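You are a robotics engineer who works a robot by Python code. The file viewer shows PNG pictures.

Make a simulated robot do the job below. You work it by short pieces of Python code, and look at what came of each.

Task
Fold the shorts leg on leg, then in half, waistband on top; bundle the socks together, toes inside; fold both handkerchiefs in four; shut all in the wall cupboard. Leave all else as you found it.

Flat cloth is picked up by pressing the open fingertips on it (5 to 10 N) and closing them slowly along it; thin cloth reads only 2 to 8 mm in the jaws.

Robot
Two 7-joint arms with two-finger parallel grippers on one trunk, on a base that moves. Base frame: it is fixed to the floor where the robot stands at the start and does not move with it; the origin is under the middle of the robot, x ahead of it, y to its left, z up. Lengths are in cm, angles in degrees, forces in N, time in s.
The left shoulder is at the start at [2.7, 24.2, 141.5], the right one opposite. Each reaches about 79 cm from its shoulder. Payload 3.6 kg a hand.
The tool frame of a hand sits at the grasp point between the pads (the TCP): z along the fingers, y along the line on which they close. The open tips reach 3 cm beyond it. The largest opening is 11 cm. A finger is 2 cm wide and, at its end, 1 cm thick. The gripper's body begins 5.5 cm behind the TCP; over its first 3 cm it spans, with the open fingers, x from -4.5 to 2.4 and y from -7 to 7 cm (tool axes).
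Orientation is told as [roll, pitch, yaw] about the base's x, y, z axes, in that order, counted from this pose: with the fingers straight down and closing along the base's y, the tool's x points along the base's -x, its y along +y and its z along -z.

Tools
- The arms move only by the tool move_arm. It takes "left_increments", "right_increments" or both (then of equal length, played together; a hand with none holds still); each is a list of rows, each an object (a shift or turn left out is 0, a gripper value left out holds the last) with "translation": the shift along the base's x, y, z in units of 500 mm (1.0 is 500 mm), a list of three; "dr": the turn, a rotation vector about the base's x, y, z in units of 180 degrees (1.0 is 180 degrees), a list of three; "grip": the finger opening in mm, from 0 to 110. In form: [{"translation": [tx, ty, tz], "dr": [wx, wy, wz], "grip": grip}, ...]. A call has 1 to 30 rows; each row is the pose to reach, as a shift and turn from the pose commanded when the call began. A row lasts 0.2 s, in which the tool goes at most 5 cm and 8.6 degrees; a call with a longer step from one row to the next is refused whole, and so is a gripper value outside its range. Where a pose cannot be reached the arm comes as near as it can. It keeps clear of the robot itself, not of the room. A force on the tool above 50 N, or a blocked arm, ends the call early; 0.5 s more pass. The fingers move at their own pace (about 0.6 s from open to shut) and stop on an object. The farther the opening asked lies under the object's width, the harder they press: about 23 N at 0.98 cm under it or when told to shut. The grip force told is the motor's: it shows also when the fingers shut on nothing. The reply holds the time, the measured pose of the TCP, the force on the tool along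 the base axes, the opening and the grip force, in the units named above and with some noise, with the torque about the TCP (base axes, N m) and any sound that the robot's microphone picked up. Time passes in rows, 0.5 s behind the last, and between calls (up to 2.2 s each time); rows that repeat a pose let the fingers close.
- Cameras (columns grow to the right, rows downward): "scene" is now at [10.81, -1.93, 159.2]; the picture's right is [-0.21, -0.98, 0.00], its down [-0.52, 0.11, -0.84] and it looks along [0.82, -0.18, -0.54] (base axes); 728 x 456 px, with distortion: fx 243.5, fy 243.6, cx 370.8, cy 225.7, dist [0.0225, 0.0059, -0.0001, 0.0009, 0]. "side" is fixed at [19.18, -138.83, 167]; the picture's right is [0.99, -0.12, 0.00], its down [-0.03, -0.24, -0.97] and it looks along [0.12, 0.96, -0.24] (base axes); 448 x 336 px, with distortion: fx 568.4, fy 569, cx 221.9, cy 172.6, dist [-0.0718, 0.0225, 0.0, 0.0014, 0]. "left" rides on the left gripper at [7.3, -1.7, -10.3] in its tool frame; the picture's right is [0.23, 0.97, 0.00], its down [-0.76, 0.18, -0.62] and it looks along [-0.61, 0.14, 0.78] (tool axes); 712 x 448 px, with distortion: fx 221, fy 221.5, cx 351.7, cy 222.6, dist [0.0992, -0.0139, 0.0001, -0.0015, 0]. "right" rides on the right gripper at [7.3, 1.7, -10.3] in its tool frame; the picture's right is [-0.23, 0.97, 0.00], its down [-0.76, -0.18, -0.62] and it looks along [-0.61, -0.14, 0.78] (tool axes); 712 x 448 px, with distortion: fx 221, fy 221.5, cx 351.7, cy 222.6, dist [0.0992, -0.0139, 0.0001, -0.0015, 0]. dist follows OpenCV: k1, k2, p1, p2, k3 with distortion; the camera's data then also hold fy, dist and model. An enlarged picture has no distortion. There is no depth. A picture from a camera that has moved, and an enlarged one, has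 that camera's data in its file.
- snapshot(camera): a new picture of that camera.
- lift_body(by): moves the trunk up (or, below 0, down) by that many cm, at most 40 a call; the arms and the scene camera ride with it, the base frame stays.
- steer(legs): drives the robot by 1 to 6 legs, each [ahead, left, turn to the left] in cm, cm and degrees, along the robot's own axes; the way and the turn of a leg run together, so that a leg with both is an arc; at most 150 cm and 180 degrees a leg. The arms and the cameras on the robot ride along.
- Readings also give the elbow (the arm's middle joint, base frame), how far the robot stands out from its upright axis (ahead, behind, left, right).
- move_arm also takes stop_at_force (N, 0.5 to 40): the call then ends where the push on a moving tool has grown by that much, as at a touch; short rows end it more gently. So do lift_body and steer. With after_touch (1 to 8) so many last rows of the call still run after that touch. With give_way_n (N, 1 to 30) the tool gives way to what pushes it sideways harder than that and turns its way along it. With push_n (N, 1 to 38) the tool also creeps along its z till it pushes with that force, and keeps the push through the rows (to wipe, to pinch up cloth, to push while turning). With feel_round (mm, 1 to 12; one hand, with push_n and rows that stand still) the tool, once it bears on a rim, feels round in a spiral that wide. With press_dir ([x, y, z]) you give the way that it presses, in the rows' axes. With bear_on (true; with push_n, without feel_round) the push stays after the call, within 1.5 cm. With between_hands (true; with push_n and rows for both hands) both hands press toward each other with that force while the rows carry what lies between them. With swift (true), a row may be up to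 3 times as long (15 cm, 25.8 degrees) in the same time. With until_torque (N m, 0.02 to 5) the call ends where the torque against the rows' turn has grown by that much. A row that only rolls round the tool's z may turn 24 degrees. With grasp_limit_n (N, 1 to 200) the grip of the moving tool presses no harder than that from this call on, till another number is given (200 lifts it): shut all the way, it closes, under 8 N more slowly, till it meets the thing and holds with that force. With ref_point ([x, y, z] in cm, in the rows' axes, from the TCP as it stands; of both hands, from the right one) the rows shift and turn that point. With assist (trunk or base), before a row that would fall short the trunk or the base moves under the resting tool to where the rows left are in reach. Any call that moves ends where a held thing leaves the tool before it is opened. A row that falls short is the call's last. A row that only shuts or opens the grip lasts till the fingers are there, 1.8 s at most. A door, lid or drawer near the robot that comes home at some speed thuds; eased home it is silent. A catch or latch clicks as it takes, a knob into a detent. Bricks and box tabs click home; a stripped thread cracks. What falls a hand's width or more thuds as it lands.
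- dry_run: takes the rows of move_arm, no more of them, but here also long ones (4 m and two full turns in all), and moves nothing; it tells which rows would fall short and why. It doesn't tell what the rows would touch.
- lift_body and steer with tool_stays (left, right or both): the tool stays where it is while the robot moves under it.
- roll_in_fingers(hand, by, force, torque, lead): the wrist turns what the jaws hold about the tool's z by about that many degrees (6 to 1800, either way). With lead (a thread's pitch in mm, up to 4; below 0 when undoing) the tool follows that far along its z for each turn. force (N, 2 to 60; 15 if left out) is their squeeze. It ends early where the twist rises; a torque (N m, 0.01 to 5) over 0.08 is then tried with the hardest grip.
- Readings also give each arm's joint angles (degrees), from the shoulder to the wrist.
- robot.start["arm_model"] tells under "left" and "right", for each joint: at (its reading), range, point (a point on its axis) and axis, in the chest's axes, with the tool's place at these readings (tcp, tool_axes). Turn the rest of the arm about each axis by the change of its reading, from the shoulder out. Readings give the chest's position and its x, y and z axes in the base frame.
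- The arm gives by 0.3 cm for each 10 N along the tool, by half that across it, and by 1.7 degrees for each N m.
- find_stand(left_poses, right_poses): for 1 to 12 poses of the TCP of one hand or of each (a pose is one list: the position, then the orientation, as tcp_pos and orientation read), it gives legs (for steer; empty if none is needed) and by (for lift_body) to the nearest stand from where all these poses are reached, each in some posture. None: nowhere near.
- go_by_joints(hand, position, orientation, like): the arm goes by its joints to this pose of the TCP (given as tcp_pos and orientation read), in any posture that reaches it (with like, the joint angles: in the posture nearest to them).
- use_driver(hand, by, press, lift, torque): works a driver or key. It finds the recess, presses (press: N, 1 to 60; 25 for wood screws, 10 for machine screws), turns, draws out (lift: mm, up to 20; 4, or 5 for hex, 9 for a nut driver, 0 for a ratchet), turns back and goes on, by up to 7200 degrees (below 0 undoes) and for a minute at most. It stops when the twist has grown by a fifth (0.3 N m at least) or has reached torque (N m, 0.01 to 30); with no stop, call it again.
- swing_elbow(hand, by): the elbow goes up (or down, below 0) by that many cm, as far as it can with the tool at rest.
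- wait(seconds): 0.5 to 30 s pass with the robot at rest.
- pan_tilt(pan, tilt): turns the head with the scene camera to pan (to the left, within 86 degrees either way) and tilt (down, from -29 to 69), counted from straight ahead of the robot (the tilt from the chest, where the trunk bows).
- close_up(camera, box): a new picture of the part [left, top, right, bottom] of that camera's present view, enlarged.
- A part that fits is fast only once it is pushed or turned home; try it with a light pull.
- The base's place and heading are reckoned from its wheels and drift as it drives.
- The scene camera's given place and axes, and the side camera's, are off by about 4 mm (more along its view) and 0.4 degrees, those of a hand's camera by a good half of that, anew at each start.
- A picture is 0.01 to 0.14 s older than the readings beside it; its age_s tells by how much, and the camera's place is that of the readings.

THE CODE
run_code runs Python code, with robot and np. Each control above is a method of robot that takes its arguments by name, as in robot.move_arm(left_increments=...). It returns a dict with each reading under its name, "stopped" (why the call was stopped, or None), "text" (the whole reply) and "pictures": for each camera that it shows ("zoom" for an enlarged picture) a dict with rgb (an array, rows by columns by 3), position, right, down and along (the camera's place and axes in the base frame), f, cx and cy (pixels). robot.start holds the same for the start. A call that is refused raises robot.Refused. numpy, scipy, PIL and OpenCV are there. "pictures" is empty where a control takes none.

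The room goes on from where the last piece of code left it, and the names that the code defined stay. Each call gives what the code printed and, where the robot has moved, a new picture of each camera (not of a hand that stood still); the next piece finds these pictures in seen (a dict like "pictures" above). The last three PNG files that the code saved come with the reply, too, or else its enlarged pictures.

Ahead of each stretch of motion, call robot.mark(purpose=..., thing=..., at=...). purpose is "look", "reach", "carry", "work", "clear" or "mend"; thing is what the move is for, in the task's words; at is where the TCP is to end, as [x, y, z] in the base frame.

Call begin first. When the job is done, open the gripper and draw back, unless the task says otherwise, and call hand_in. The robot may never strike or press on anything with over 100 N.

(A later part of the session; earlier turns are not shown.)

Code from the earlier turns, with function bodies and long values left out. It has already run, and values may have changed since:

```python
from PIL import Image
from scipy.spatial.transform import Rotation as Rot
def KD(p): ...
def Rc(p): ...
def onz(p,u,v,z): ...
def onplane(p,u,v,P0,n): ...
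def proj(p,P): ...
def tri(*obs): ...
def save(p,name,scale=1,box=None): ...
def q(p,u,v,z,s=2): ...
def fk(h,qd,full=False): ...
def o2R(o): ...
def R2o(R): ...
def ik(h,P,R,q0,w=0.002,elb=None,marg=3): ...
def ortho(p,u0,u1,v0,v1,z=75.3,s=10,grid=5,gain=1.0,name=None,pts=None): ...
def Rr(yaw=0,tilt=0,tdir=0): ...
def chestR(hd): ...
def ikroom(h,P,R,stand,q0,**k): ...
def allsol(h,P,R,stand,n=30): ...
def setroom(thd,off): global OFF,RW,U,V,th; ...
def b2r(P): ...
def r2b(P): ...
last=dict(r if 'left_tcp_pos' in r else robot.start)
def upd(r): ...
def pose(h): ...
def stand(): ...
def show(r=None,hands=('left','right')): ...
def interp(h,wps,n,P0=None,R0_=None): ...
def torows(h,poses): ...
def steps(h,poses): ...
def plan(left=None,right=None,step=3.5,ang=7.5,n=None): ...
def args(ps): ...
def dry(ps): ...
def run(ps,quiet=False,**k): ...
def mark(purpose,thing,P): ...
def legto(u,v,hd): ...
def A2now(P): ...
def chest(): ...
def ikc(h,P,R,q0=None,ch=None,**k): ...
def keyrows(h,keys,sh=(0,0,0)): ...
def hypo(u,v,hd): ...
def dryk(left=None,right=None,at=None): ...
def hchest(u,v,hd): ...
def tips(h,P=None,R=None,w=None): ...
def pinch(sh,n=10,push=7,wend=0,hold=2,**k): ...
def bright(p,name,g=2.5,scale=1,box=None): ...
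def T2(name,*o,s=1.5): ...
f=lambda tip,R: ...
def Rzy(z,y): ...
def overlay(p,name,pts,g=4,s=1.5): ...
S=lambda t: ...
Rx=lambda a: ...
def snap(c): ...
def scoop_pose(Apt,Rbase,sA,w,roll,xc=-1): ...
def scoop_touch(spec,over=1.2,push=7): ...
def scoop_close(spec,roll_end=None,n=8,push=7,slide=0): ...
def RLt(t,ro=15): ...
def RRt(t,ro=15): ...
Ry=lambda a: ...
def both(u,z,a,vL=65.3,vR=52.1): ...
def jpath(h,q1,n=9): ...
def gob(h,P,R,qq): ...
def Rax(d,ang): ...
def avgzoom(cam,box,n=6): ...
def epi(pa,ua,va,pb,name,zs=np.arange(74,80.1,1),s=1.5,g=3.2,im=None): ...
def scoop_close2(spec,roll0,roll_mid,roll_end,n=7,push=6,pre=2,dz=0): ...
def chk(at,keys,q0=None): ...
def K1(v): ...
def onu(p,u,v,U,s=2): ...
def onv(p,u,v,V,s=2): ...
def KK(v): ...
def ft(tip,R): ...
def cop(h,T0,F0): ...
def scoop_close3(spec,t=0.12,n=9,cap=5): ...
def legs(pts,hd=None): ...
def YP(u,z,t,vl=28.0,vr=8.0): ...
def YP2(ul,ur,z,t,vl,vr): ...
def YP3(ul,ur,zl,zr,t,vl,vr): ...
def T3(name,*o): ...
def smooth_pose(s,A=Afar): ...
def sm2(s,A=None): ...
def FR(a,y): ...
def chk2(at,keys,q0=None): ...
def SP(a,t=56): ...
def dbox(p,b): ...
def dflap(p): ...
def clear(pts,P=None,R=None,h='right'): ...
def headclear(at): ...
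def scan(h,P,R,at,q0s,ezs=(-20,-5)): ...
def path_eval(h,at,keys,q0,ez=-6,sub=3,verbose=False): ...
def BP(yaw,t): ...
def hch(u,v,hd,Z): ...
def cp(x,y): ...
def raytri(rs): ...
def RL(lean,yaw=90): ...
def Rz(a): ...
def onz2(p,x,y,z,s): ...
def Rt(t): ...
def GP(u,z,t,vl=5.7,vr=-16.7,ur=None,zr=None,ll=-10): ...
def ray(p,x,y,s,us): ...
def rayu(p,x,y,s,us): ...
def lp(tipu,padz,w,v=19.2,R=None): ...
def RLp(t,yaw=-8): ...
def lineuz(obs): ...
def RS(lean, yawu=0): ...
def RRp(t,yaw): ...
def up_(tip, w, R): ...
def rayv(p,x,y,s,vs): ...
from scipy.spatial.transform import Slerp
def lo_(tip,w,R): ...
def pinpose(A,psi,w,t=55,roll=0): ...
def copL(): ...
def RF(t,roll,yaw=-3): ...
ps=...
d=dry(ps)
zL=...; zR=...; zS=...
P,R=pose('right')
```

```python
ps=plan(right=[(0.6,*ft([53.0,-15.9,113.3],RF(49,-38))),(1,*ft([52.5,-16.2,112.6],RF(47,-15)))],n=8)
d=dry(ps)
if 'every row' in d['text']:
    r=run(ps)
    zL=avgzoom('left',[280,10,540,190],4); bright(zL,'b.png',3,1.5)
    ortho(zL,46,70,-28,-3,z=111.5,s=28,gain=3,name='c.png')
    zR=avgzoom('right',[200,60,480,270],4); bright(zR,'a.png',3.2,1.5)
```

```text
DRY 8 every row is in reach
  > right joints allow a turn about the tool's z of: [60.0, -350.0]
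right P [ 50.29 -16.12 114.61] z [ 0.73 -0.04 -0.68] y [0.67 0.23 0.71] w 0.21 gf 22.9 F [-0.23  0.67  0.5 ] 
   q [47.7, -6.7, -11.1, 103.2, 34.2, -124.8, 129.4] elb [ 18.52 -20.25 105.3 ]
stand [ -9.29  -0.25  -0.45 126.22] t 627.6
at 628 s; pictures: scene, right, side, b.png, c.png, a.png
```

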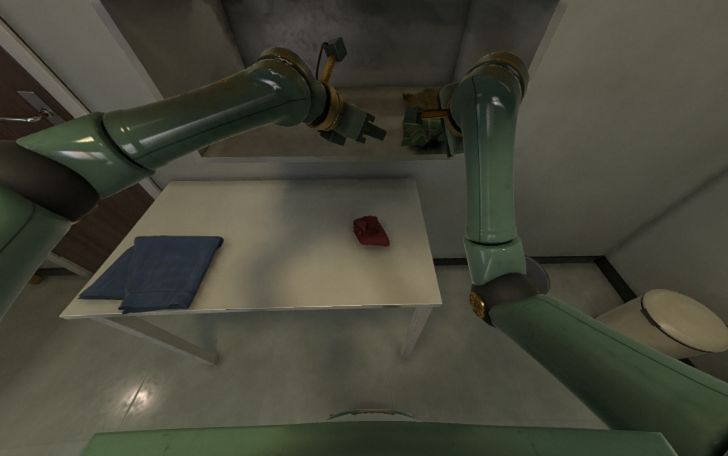

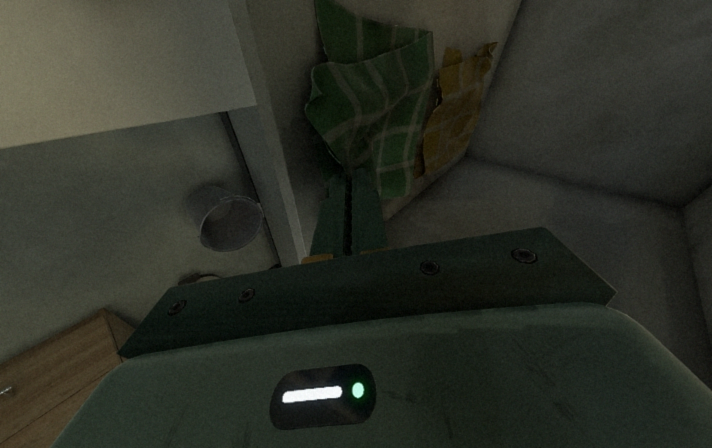

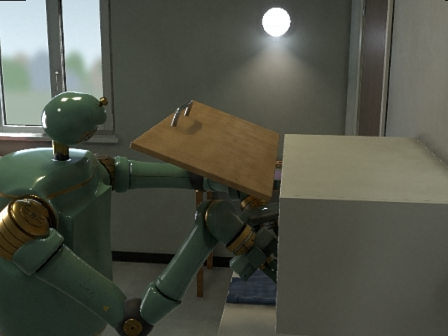

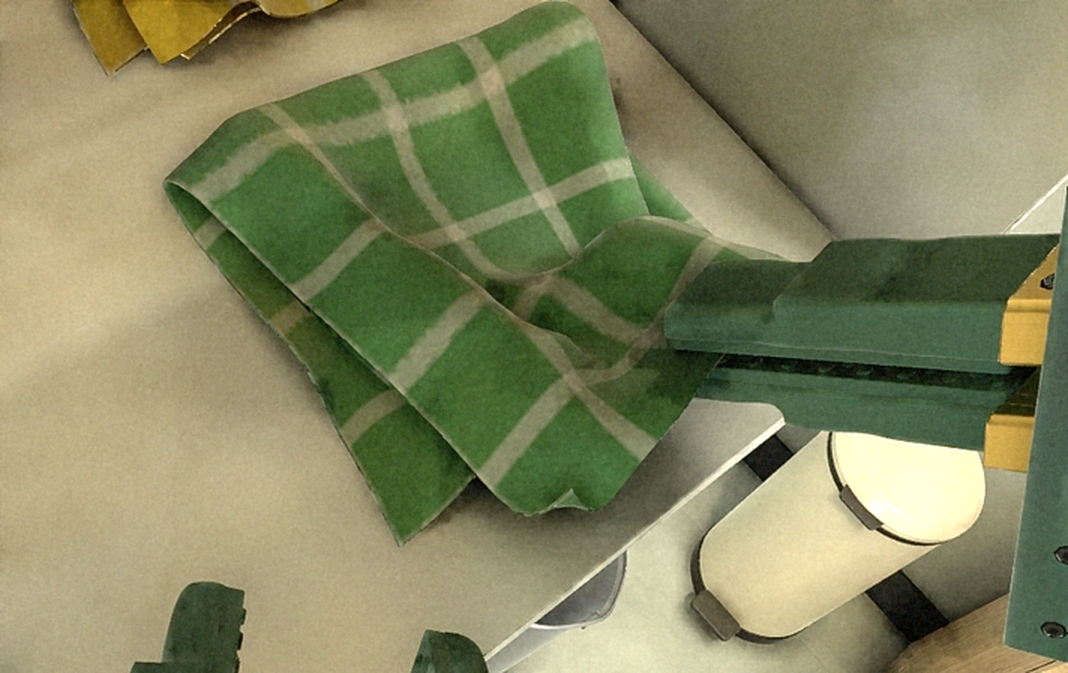

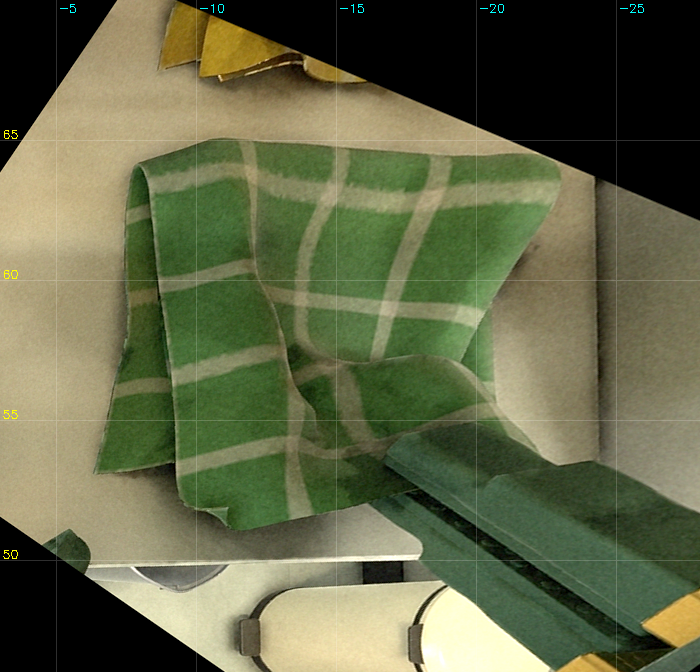

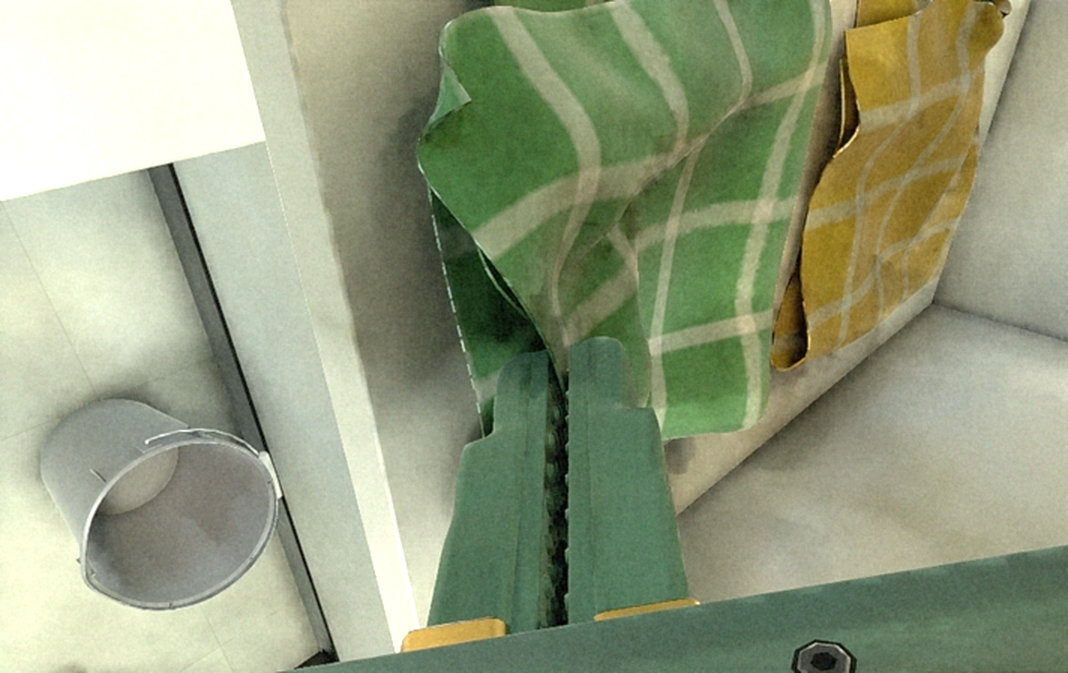

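```python
k=ft([54.3,-15.3,112.5],RF(47,-8))
rows=plan(right=[(1,*k)],n=4)['right']+[(*k,14)]
rows+=interp('right',[(0.6,*ft([50.5,-15.4,113.2],RF(47,-8)),16),(1,*ft([46.5,-17,115],RF(52,-8)),20)],7,*k)
d=dry({'right':rows})
if 'every row' in d['text']:
    mark('clear','green handkerchief',rows[-1][0])
    r=run({'right':rows})
    zL=avgzoom('left',[280,10,540,190],4); bright(zL,'b.png',3,1.5)
    ortho(zL,46,70,-28,-3,z=111.5,s=28,gain=3,name='c.png')
    zR=avgzoom('right',[220,40,500,250],4); bright(zR,'a.png',3.2,1.5)
```

```text
DRY 12 every row is in reach
  > right joints allow a turn about the tool's z of: [20.0, -360.0]
right P [ 44.13 -16.87 116.95] z [ 0.78 -0.04 -0.62] y [0.62 0.11 0.78] w 2.03 gf 0.1 F [0.04 0.31 0.3 ] 
   q [40.8, -12.8, -8.6, 120.6, 32.2, -134.0, 133.1] elb [ 15.45 -17.07 103.19]
stand [ -9.29  -0.25  -0.45 126.27] t 631.2
at 631 s; pictures: scene, right, side, b.png, c.png, a.png
```

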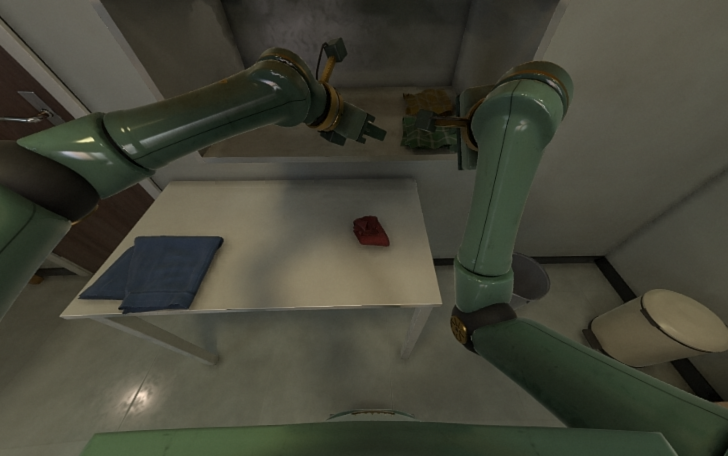

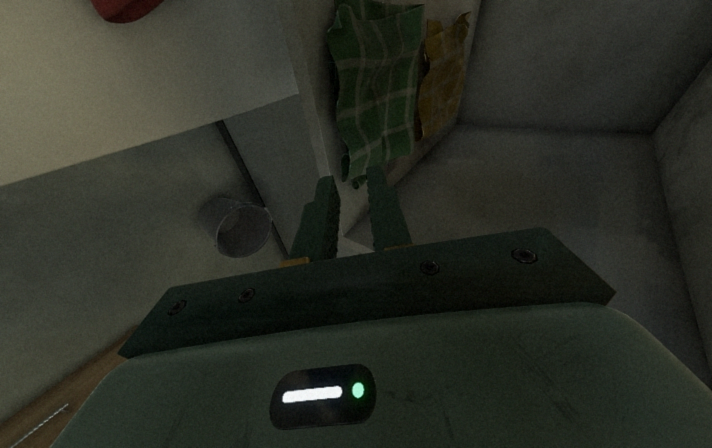

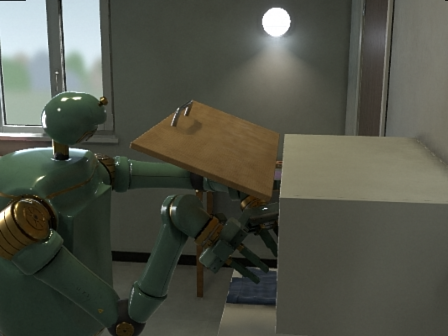

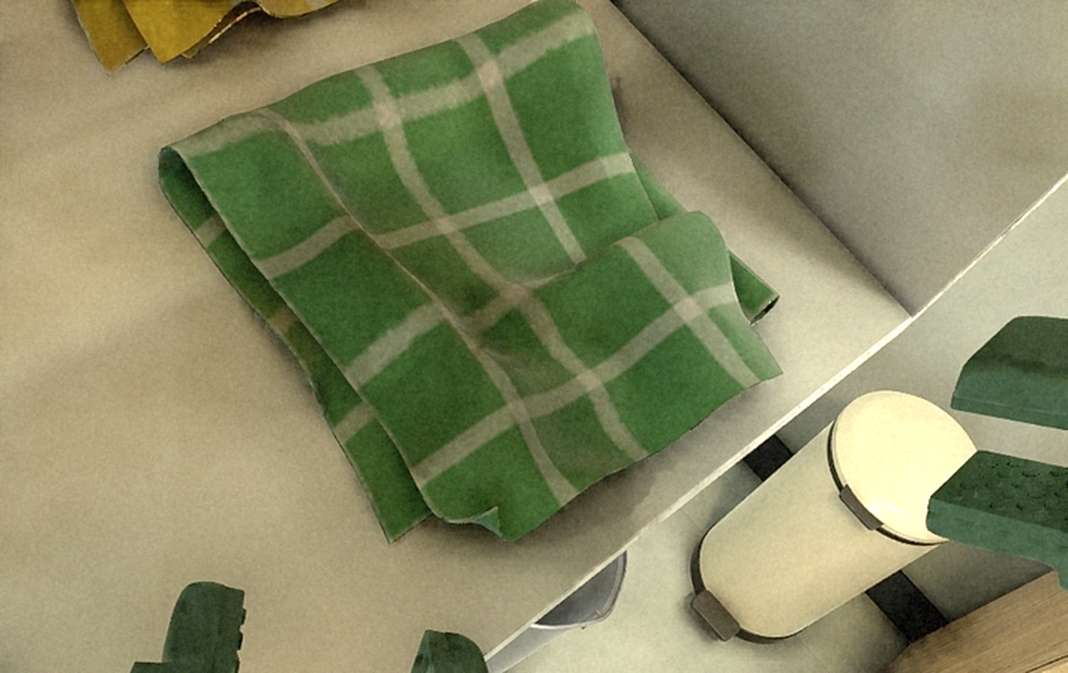

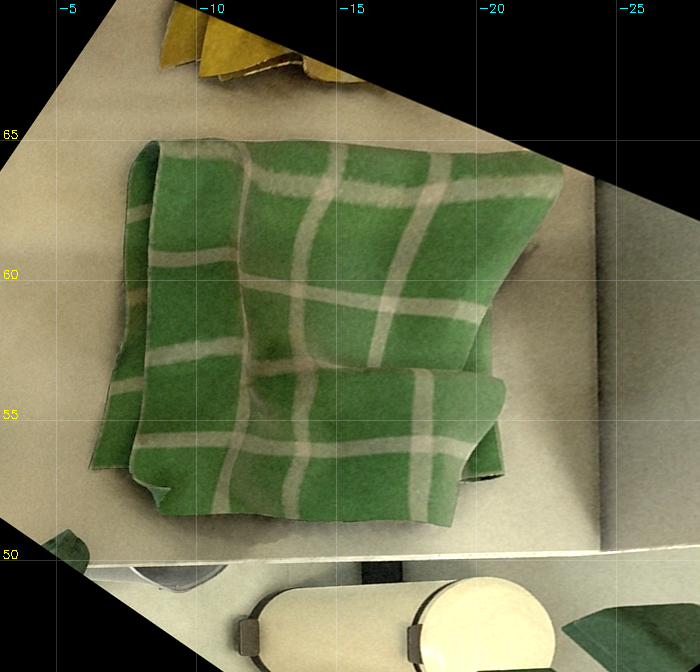

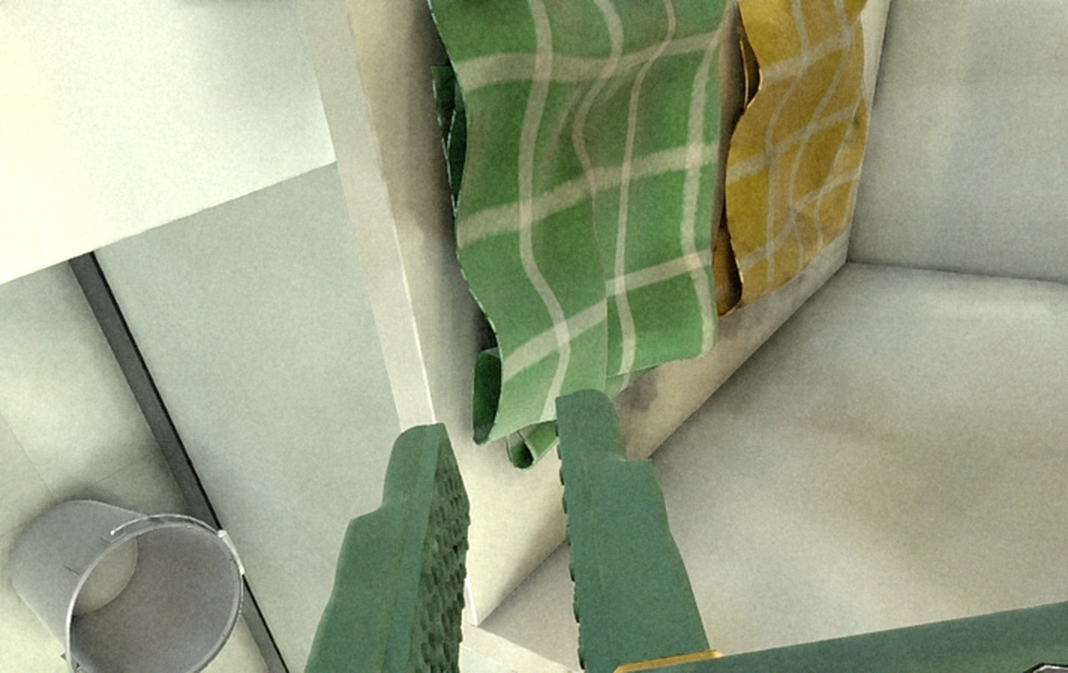

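```python
Rn=RF(54,0)
def lowtip(tip,w,R): return np.array(tip,float)-R@np.array([0,-(w/20+1),3.]),R
mark('work','green handkerchief',lowtip([62.3,-14.8,111],20,Rn)[0])
ps=plan(right=[(0.55,*lowtip([54,-15.6,114.3],20,Rn)),(0.85,*lowtip([59.6,-14.9,113.8],20,Rn)),(1,*lowtip([60.3,-14.8,112.3],20,Rn))],step=3)
print(path_eval('right',stand(),[p[:2] for p in ps['right']],last['right_joint angles'],ez=None))
d=dry(ps)
if 'every row' in d['text']:
    run(ps,quiet=True)
    r=run(plan(right=[(1,*lowtip([60.3,-14.8,110.2],20,Rn))],n=4),stop_at_force=2)
    P,R=pose('right'); print(P+R@np.array([0,-2,3]))
    if r['stopped']:
        r=run(plan(right=[(1,P+[2.0,0,0],R)],n=4),push_n=2.5,press_dir=[0,0,-1])
zL=avgzoom('left',[260,0,540,190],4); bright(zL,'b.png',3,1.5)
```

```text
(0.0, 10, (2.0, 'flap18'), array([ 57.3 ,  -5.09, -15.02,  81.66,  22.61, -98.33, 137.61]))
DRY 8 every row is in reach
  > right joints allow a turn about the tool's z of: [60.0, -360.0]
right P [ 59.03 -14.66 113.63] z [ 0.81 -0.05 -0.59] y [ 0.59 -0.03  0.81] w 2.03 gf 0.0 F [-0.15  0.28  0.6 ] 
   q [55.6, -3.3, -16.2, 81.0, 22.2, -95.3, 137.6] elb [ 21.19 -21.89 108.49]
stand [ -9.29  -0.25  -0.45 126.27] t 634.5
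[ 60.26 -14.74 110.24]
at 635 s; pictures: scene, right, side, b.png
```

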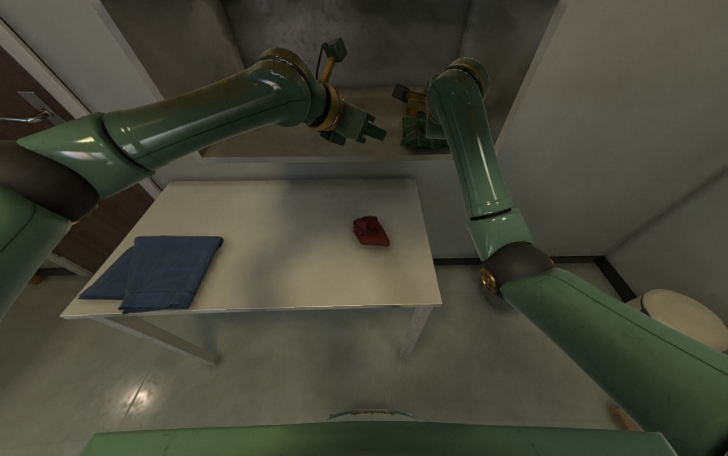

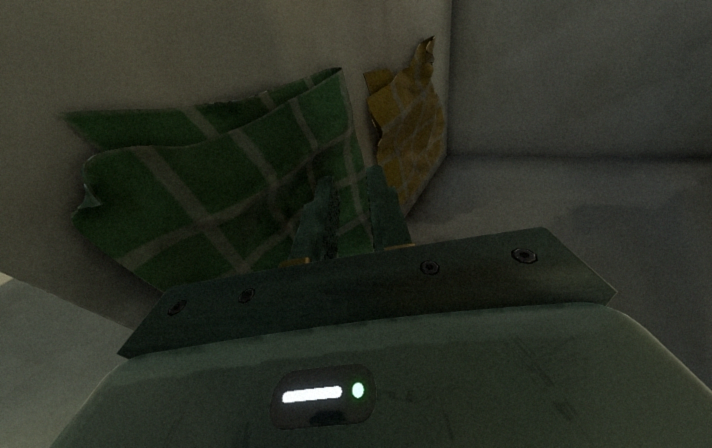

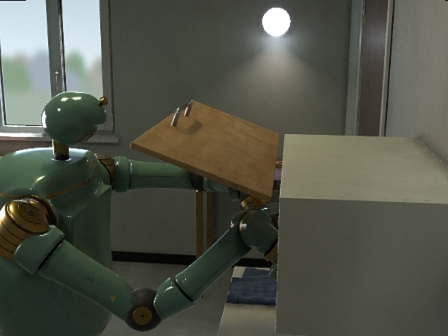

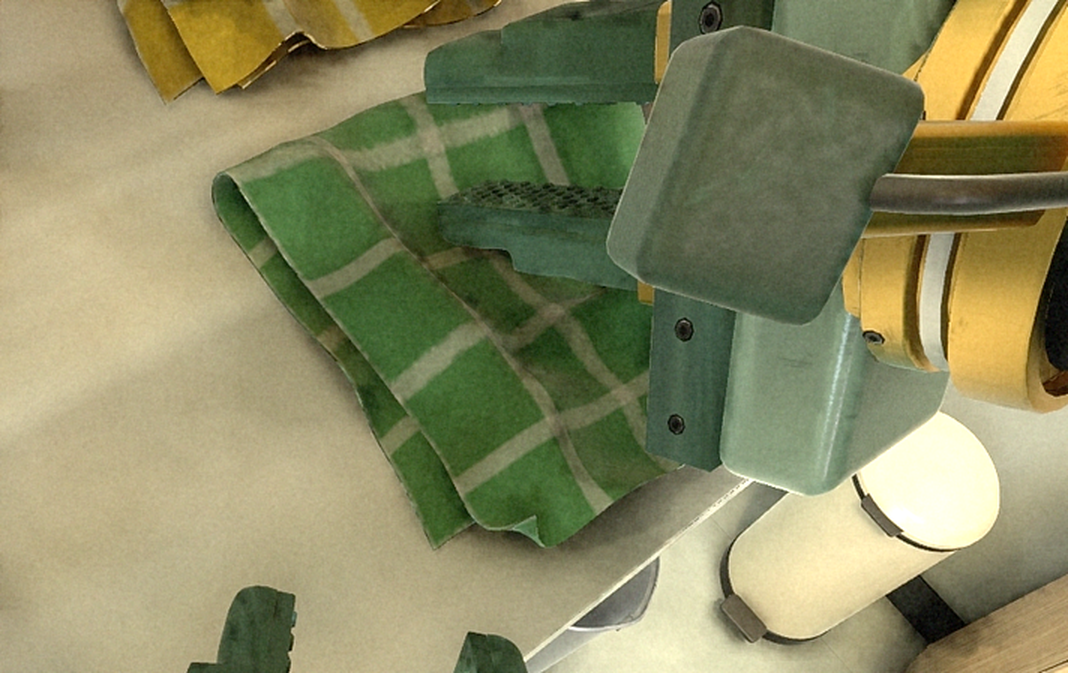

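```python
P,R=pose('right')
rows=[(P,R,None)]*4+interp('right',[(1,P+[2.0,0,0],R)],4)
r=run({'right':rows},push_n=2.5,press_dir=[0,0,-1])
P,R=pose('right'); print(P+R@np.array([0,-2,3]))
zL=avgzoom('left',[260,0,540,190],4); bright(zL,'b.png',3,1.5)
zSh=avgzoom('scene',[60,215,250,325],4); bright(zSh,'a.png',2.0,1.5)
```

```text
> right joints allow a turn about the tool's z of: [60.0, -360.0]
right P [ 60.97 -14.69 113.32] z [ 0.81 -0.05 -0.59] y [ 0.59 -0.03  0.81] w 1.99 gf 0.1 F [-1.06  0.2   2.1 ] 
   q [58.5, -3.1, -16.8, 74.4, 21.2, -90.3, 136.4] elb [ 22.11 -21.93 109.9 ]
stand [ -9.29  -0.25  -0.45 126.27] t 636.6
[ 62.21 -14.78 109.93]
at 637 s; pictures: scene, right, side, b.png, a.png
```

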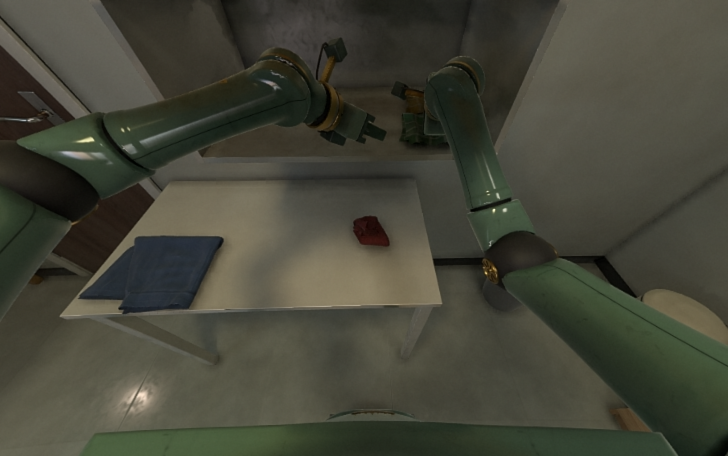

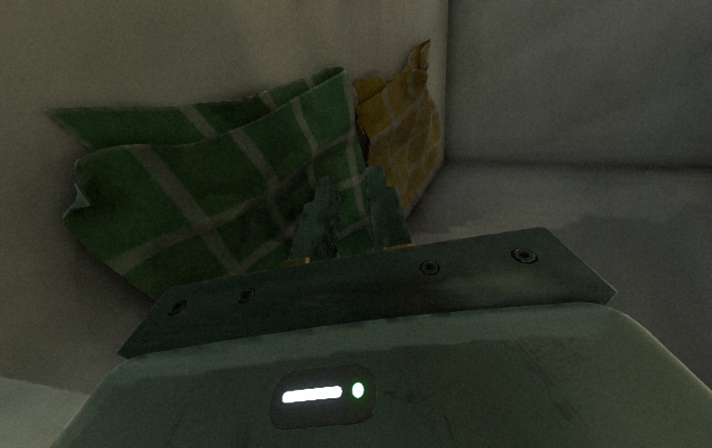

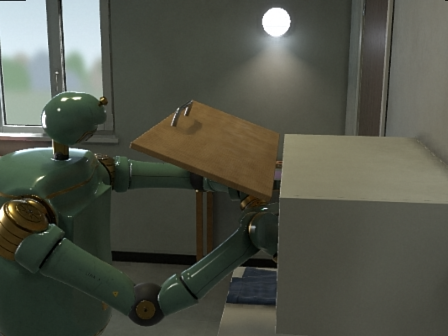

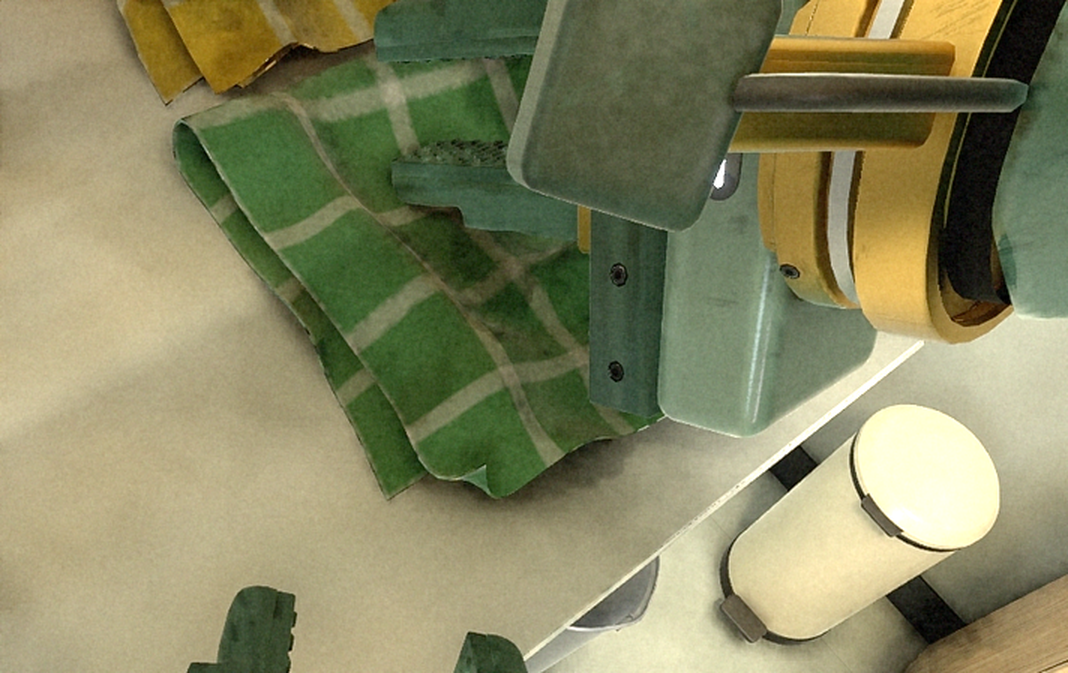

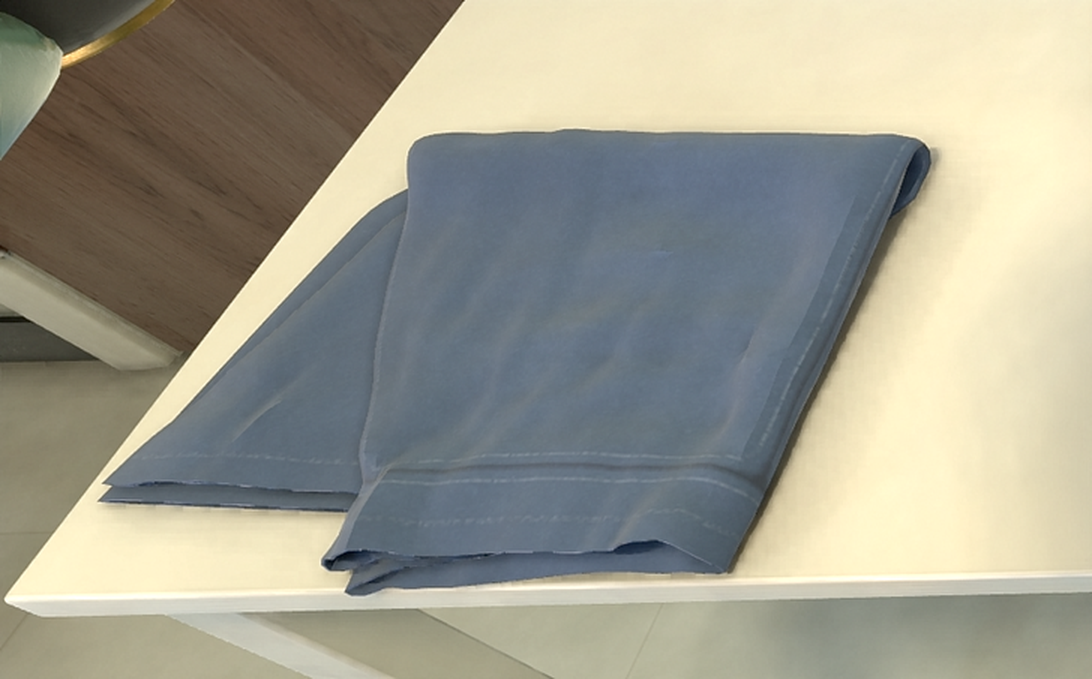

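```python
PL_,RL_=pose('left'); PR_,RR_=pose('right')
RLt=BP(270,20); RRt=BP(90,20)
slL=Slerp([0,1],Rot.from_matrix(np.array([RL_,RLt])))
kR=[(PR_+[-0.8,0,3.5],RR_),ft([46,-15.5,115],RF(54,-18)),ft([41,-15,105],RF(42,-75)),ft([37,-13,93],RF(30,-130)),ft([35,-11,84],RRt)]
kL=[(PL_+[-1,1.5,0.3],RL_),ft([45,8,114],slL([0.2]).as_matrix()[0]),ft([41,12,104],slL([0.5]).as_matrix()[0]),ft([37,12,93],slL([0.78]).as_matrix()[0]),ft([35,11,84],RLt)]
print(np.round(RF(20,-180,0)-RRt,3).max())
fr=[0.1,0.3,0.55,0.79,1]
ps=plan(left=[(a,*k,g) for a,k,g in zip(fr,kL,[30,35,50,70,80])],right=[(a,*k,g) for a,k,g in zip(fr,kR,[20,25,45,65,80])],n=30)
print(steps('left',ps['left']),steps('right',ps['right']))
st=stand()
print(path_eval('left',st,kL,last['left_joint angles'],ez=None,verbose=True)); print(path_eval('right',st,kR,last['right_joint angles'],ez=None,verbose=True))
```

```text
0.0
too long [(np.float64(1.9608877193318957), np.float64(6.259060997145947)), (np.float64(3.873727191568398), np.float64(9.103452653931145))]
(np.float64(1.9608877193318957), np.float64(6.259060997145947)) (np.float64(3.873727191568398), np.float64(9.103452653931145))
   [ 48.   2. 118.] [  88.   34.  -76.  100.   81.  -57. -140.] e 0.0 elb [ 24.  38. 123.] wr [ 38.  13. 128.] d 43 (3.4, 'flap18')
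   [ 43.   9. 116.] [ 85.  47. -75. 120.  72. -70. -98.] e 0.0 elb [ 19.  44. 123.] wr [ 31.  18. 127.] d 35 (6.8, 'flap18')
   [ 39.  13. 106.] [ 73.  47. -78. 128.  62. -90. -46.] e 0.0 elb [ 18.  44. 118.] wr [ 26.  16. 120.] d 32 (11.1, 'floor25')
   [35. 12. 96.] [  60.   39.  -80.  122.   62. -103.   -5.] e 0.0 elb [ 18.  41. 112.] wr [ 26.  13. 112.] d 34 (12.0, 'floor25')
   [34. 11. 87.] [ 51.  33. -78. 108.  63. -99.  15.] e 0.0 elb [ 17.  38. 107.] wr [ 27.  11. 105.] d 40 (16.0, 'floor18')
(0.0, 16, (3.4, 'flap18'), array([ 51.4 ,  32.83, -78.46, 108.17,  62.79, -99.16,  14.57]))
   [ 60. -15. 117.] [ 61.  -5. -15.  78.  23. -98. 137.] e 0.0 elb [ 23. -21. 111.] wr [ 45. -14. 128.] d 50 (1.6, 'flap18')
   [ 44. -15. 117.] [  39.  -11.  -15.  122.   31. -132.  128.] e 0.0 elb [ 15. -19. 102.] wr [ 28. -15. 128.] d 34 (7.1, 'flap18')
   [ 39. -15. 107.] [  31.    4.  -26.  125.   51. -142.   97.] e 0.0 elb [ 12. -26.  99.] wr [ 26. -14. 121.] d 33 (10.9, 'floor21')
   [ 36. -13.  96.] [  32.   21.  -45.  119.   57. -128.   58.] e 0.0 elb [ 11. -34. 100.] wr [ 26. -12. 112.] d 36 (12.8, 'floor24')
   [ 34. -11.  87.] [  38.   25.  -62.  106.   58. -109.    7.] e 0.0 elb [ 13. -36. 102.] wr [ 27. -11. 105.] d 41 (16.0, 'floor18')
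(0.0, 12, (1.6, 'flap18'), array([  38.02,   24.75,  -61.64,  106.07,   58.33, -109.47,    6.96]))
at 637 s; pictures: none, as the robot has not moved
```

```python
kR[1]=ft([46,-15.5,115],RF(54,-25)); kR[2]=ft([41,-15,105],RF(42,-72)); kR[3]=ft([37,-13,93],RF(30,-120)); kR[4]=ft([35,-11,84],RF(20,-160,0))
ps=plan(left=[(a,*k,g) for a,k,g in zip(fr,kL,[30,35,50,70,80])],right=[(a,*k,g) for a,k,g in zip(fr,kR,[20,25,45,65,80])],n=28)
print(steps('right',ps['right']))
d=dry(ps)
if 'every row' in d['text']:
    mark('clear','green handkerchief',kR[1][0])
    r=run(ps)
    zC=avgzoom('scene',[385,75,505,165],4); bright(zC,'a.png',2.6,1.4)
    if not r['stopped']:
        mark('reach','shorts',[53,63,78])
        r=upd(robot.steer(legs=[legto(2,63,0)])); show(r)
        zSh=avgzoom('scene',[270,190,480,360],4); bright(zSh,'b.png',2.0,1.5)
```

```text
too long [(np.float64(2.1015941236610054), np.float64(6.705479549341871)), (np.float64(4.111124367307443), np.float64(8.511391774981679))]
(np.float64(4.111124367307443), np.float64(8.511391774981679))
DRY 28 every row is in reach
  > left joints allow a turn about the tool's z of: [200.0, -200.0]
  > right joints allow a turn about the tool's z of: [150.0, -230.0]
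left P [33.87 10.96 86.83] z [ 0.34 -0.   -0.94] y [0.94 0.   0.34] w 7.88 gf 0.1 F [ 0.06  0.22 -0.4 ] 
   q [53.2, 31.7, -80.3, 107.0, 63.8, -98.6, 15.4] elb [ 17.05  37.8  107.8 ]
right P [ 33.94 -11.03  86.75] z [ 0.34 -0.   -0.94] y [-0.89  0.34 -0.32] w 8.01 gf 0.1 F [-0.49  0.42  0.1 ] 
   q [35.2, 24.1, -57.5, 106.0, 57.3, -110.6, 23.6] elb [ 11.46 -34.95 101.4 ]
stand [ -9.29  -0.25  -0.45 126.26] t 642.6
left P [45.07 75.08 86.79] z [ 0.34  0.   -0.94] y [0.94 0.01 0.34] w 7.88 gf 0.1 F [ 0.32  0.47 -0.1 ] 
   q [53.2, 31.7, -80.3, 107.0, 63.7, -98.5, 15.2] elb [ 27.72 101.65 107.8 ]
right P [45.52 53.07 86.75] z [ 0.34  0.   -0.94] y [-0.89  0.32 -0.32] w 8.01 gf 0.1 F [-0.6  0.5  0.3] 
   q [35.2, 24.0, -57.4, 105.8, 57.3, -110.5, 23.7] elb [ 23.36  28.84 101.41]
stand [  1.97  63.04   0.65 126.27] t 646.2
at 646 s; pictures: scene, right, left, side, a.png, b.png
```

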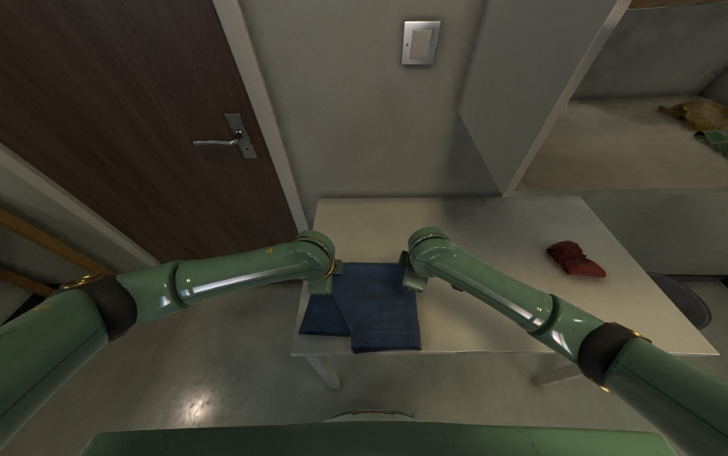

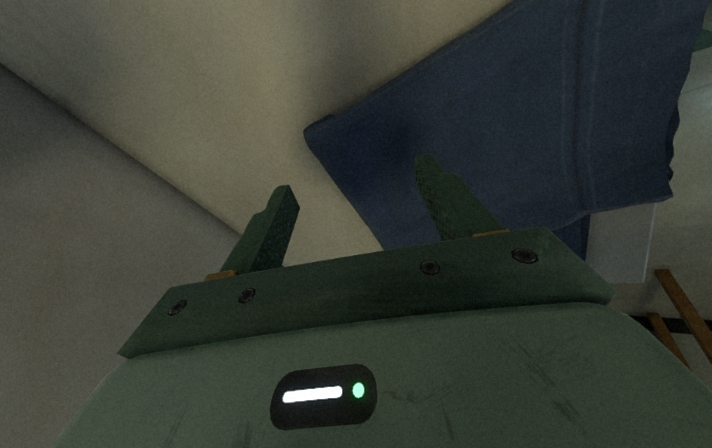

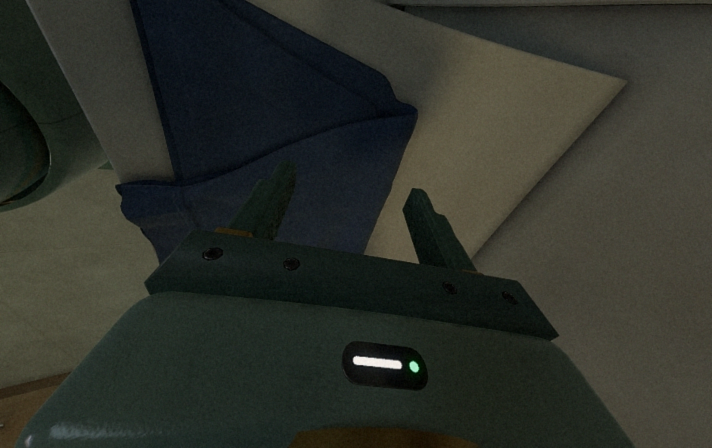

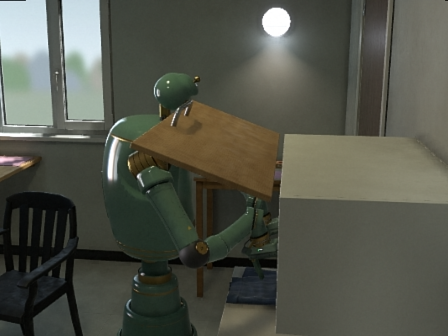

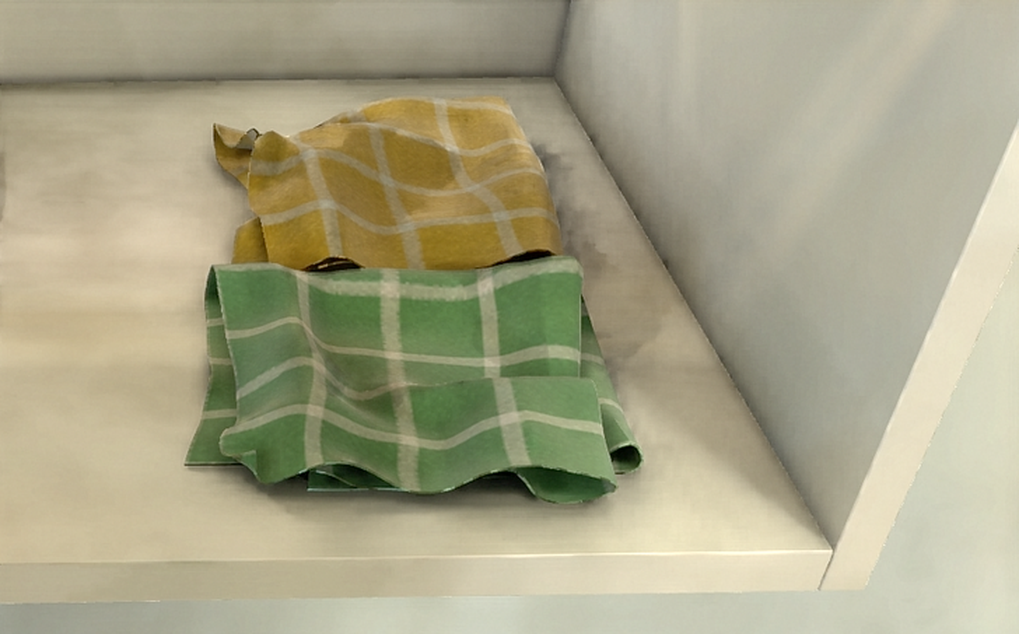

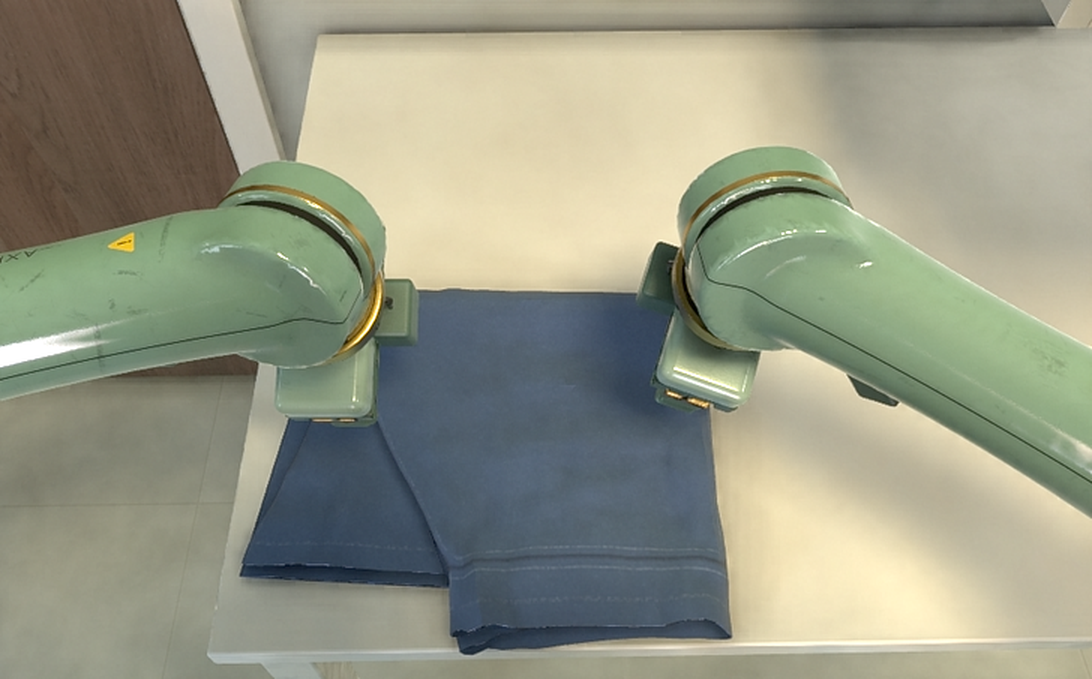

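```python
zL=avgzoom('left',[150,0,470,260],4); zR=avgzoom('right',[260,40,560,260],4)
bright(zL,'a.png',3,1.4); bright(zR,'b.png',3,1.4)
o1=ortho(zL,28,66,58,86,z=75.5,s=18,gain=3,name='o1.png'); o2=ortho(zR,28,66,42,70,z=75.5,s=18,gain=3,name='o2.png')
Image.fromarray(np.hstack([np.array(Image.open('o1.png')),np.array(Image.open('o2.png'))])).save('c.png')
import os; os.remove('o1.png'); os.remove('o2.png')
bright(zL,'a.png',3,1.4); bright(zR,'b.png',3,1.4)
```

```text
at 646 s; pictures: c.png, a.png, b.png
```

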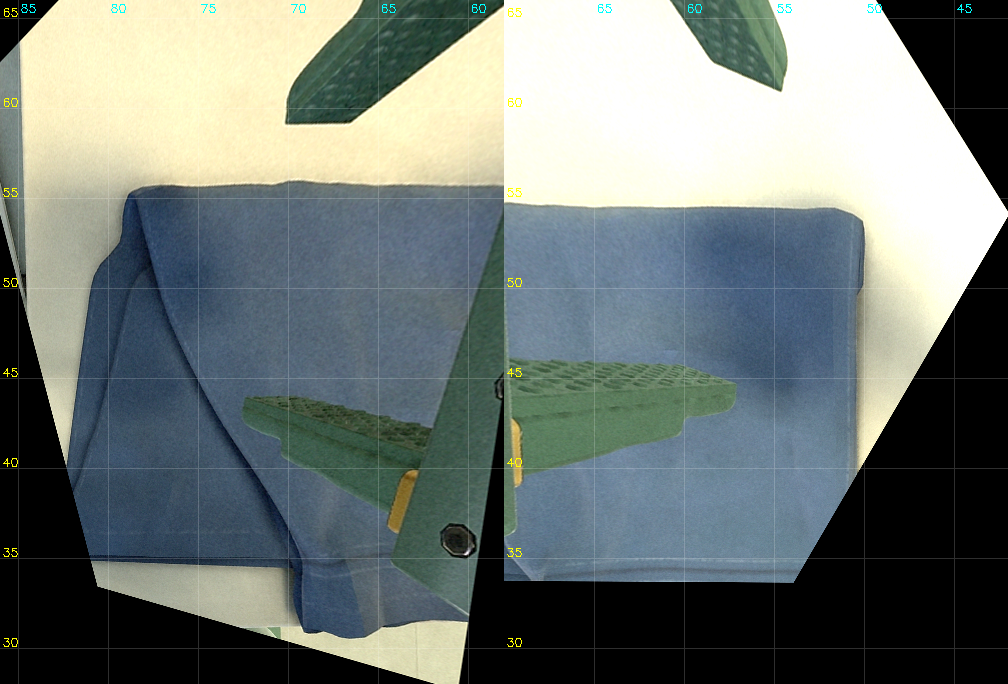

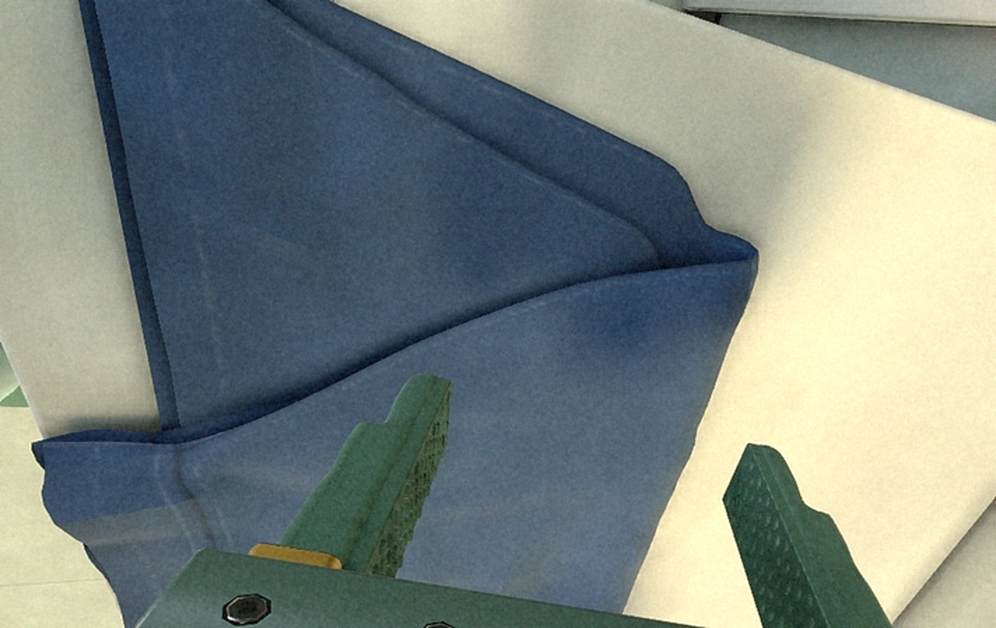

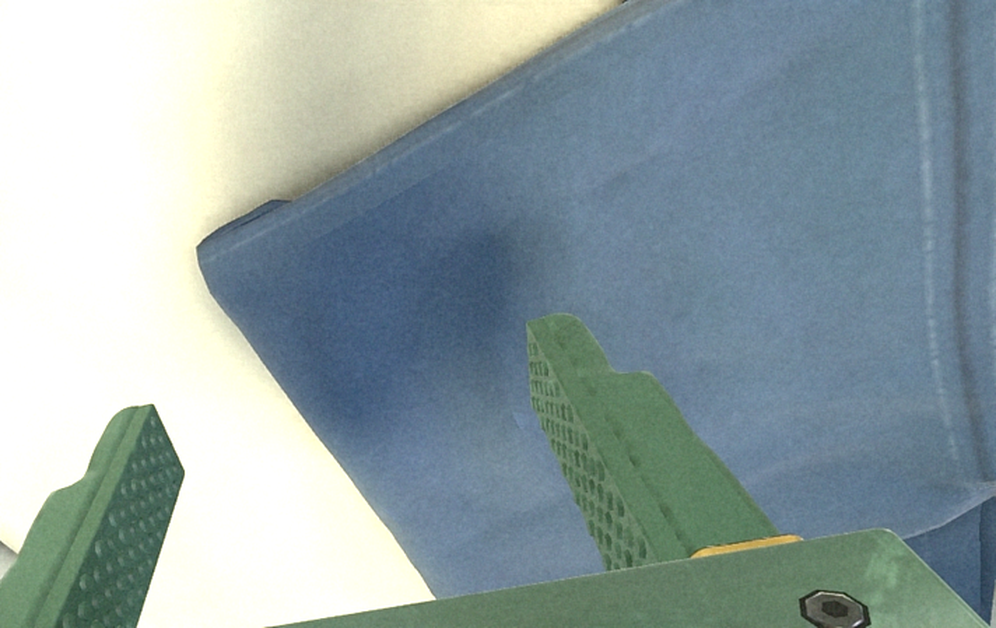

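```python
def K2(u,z,t,vl,vr,yl=0,yr=0): return ft([u,vl,z],Rz(yl)@BP(270,t)),ft([u,vr,z],Rz(yr)@BP(90,t))
seq=[(39,98,30),(42,108,48),(45,117,62),(60,117,64),(73,116,60),(74,112.8,52),(79,113.3,54)]
for at,vl in (((-4,9.5,0),20),((-4,6,0),20),((-4,10,0),22)):
    KL=[K2(u,z,t,vl,vl-20.2)[0] for u,z,t in seq]; KR=[K2(u,z,t,vl,vl-20.2)[1] for u,z,t in seq]
    print(at,vl)
    print(path_eval('left',(*at,126.2),KL,last['left_joint angles'],ez=-8,verbose=(vl==20 and at[1]>9))[:3])
    print(path_eval('right',(*at,126.2),KR,last['right_joint angles'],ez=-8)[:3])
    dryk(KL,KR,at=at)
```

```text
(-4, 9.5, 0) 20
   [ 38.  20. 101.] [  68.   35.  -81.  129.   79. -120.   38.] e 0.0 elb [ 26.  49. 114.] wr [ 28.  20. 117.] d 31 (9.0, 'floor25')
   [ 40.  20. 110.] [  70.   33.  -73.  136.   78. -136.   43.] e 0.0 elb [ 27.  48. 115.] wr [ 26.  20. 123.] d 28 (11.9, 'floor23')
   [ 42.  20. 118.] [  72.   30.  -64.  137.   74. -142.   39.] e 0.0 elb [ 28.  47. 116.] wr [ 26.  20. 127.] d 28 (8.5, 'flap18')
   [ 57.  20. 118.] [  75.   27.  -63.  105.   48. -101.    4.] e 0.0 elb [ 29.  45. 117.] wr [ 40.  20. 127.] d 41 (3.9, 'floor24')
   [ 70.  20. 118.] [ 83.  13. -63.  62.  45. -72. -20.] e 0.0 elb [ 32.  38. 121.] wr [ 54.  20. 127.] d 54 (1.3, 'top18')
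   [ 72.  20. 115.] [ 85.   8. -64.  49.  53. -71. -28.] e 0.0 elb [ 32.  35. 122.] wr [ 57.  20. 126.] d 57 (1.9, 'floor24')
   [ 77.  20. 115.] [ 93.  -8. -64.  11.  54. -48. -51.] e 1.0 elb [ 32.  26. 126.] wr [ 60.  20. 126.] d 60 (2.0, 'floor24')
(1.0, 7, (1.3, 'top18'))
(1.4, 9, (1.3, 'top18'))
(-4, 9.5, 0) left hand would fall short: row 7 (row 7: the arm is stretched; short by 1.7 cm and 1.0 degrees; the last pose is in reach with the trunk moved by -10.0 cm; with assist the robot looks for a place from which the rows are in reach)
right hand would fall short: row 7 (row 7: the arm is stretched; short by 1.9 cm and 1.0 degrees; the last pose is in reach with the trunk moved by -10.0 cm; with assist the robot looks for a place from which the rows are in reach)
(-4, 6, 0) 20
(0.4, 4, (1.3, 'top18'))
(2.3, 9, (1.3, 'top18'))
(-4, 6, 0) left hand would fall short: row 7 (row 7: the arm is stretched; short by 0.9 cm and 0.0 degrees; the last pose is in reach with the trunk moved by -5.0 cm; with assist the robot looks for a place from which the rows are in reach)
right hand would fall short: row 7 (row 7: the arm is stretched; short by 2.9 cm and 1.0 degrees; the last pose is in reach with the trunk moved by -15.0 cm; with assist the robot looks for a place from which the rows are in reach)
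(-4, 10, 0) 22
(0.8, 6, (1.3, 'top18'))
(1.8, 9, (1.3, 'top18'))
(-4, 10, 0) left hand would fall short: row 7 (row 7: the arm is stretched; short by 1.3 cm and 0.0 degrees; the last pose is in reach with the trunk moved by -5.0 cm; with assist the robot looks for a place from which the rows are in reach)
right hand would fall short: row 7 (row 7: the arm is stretched; short by 2.3 cm and 1.0 degrees; the last pose is in reach with the trunk moved by -10.0 cm; with assist the robot looks for a place from which the rows are in reach)
at 646 s; pictures: scene, side
```

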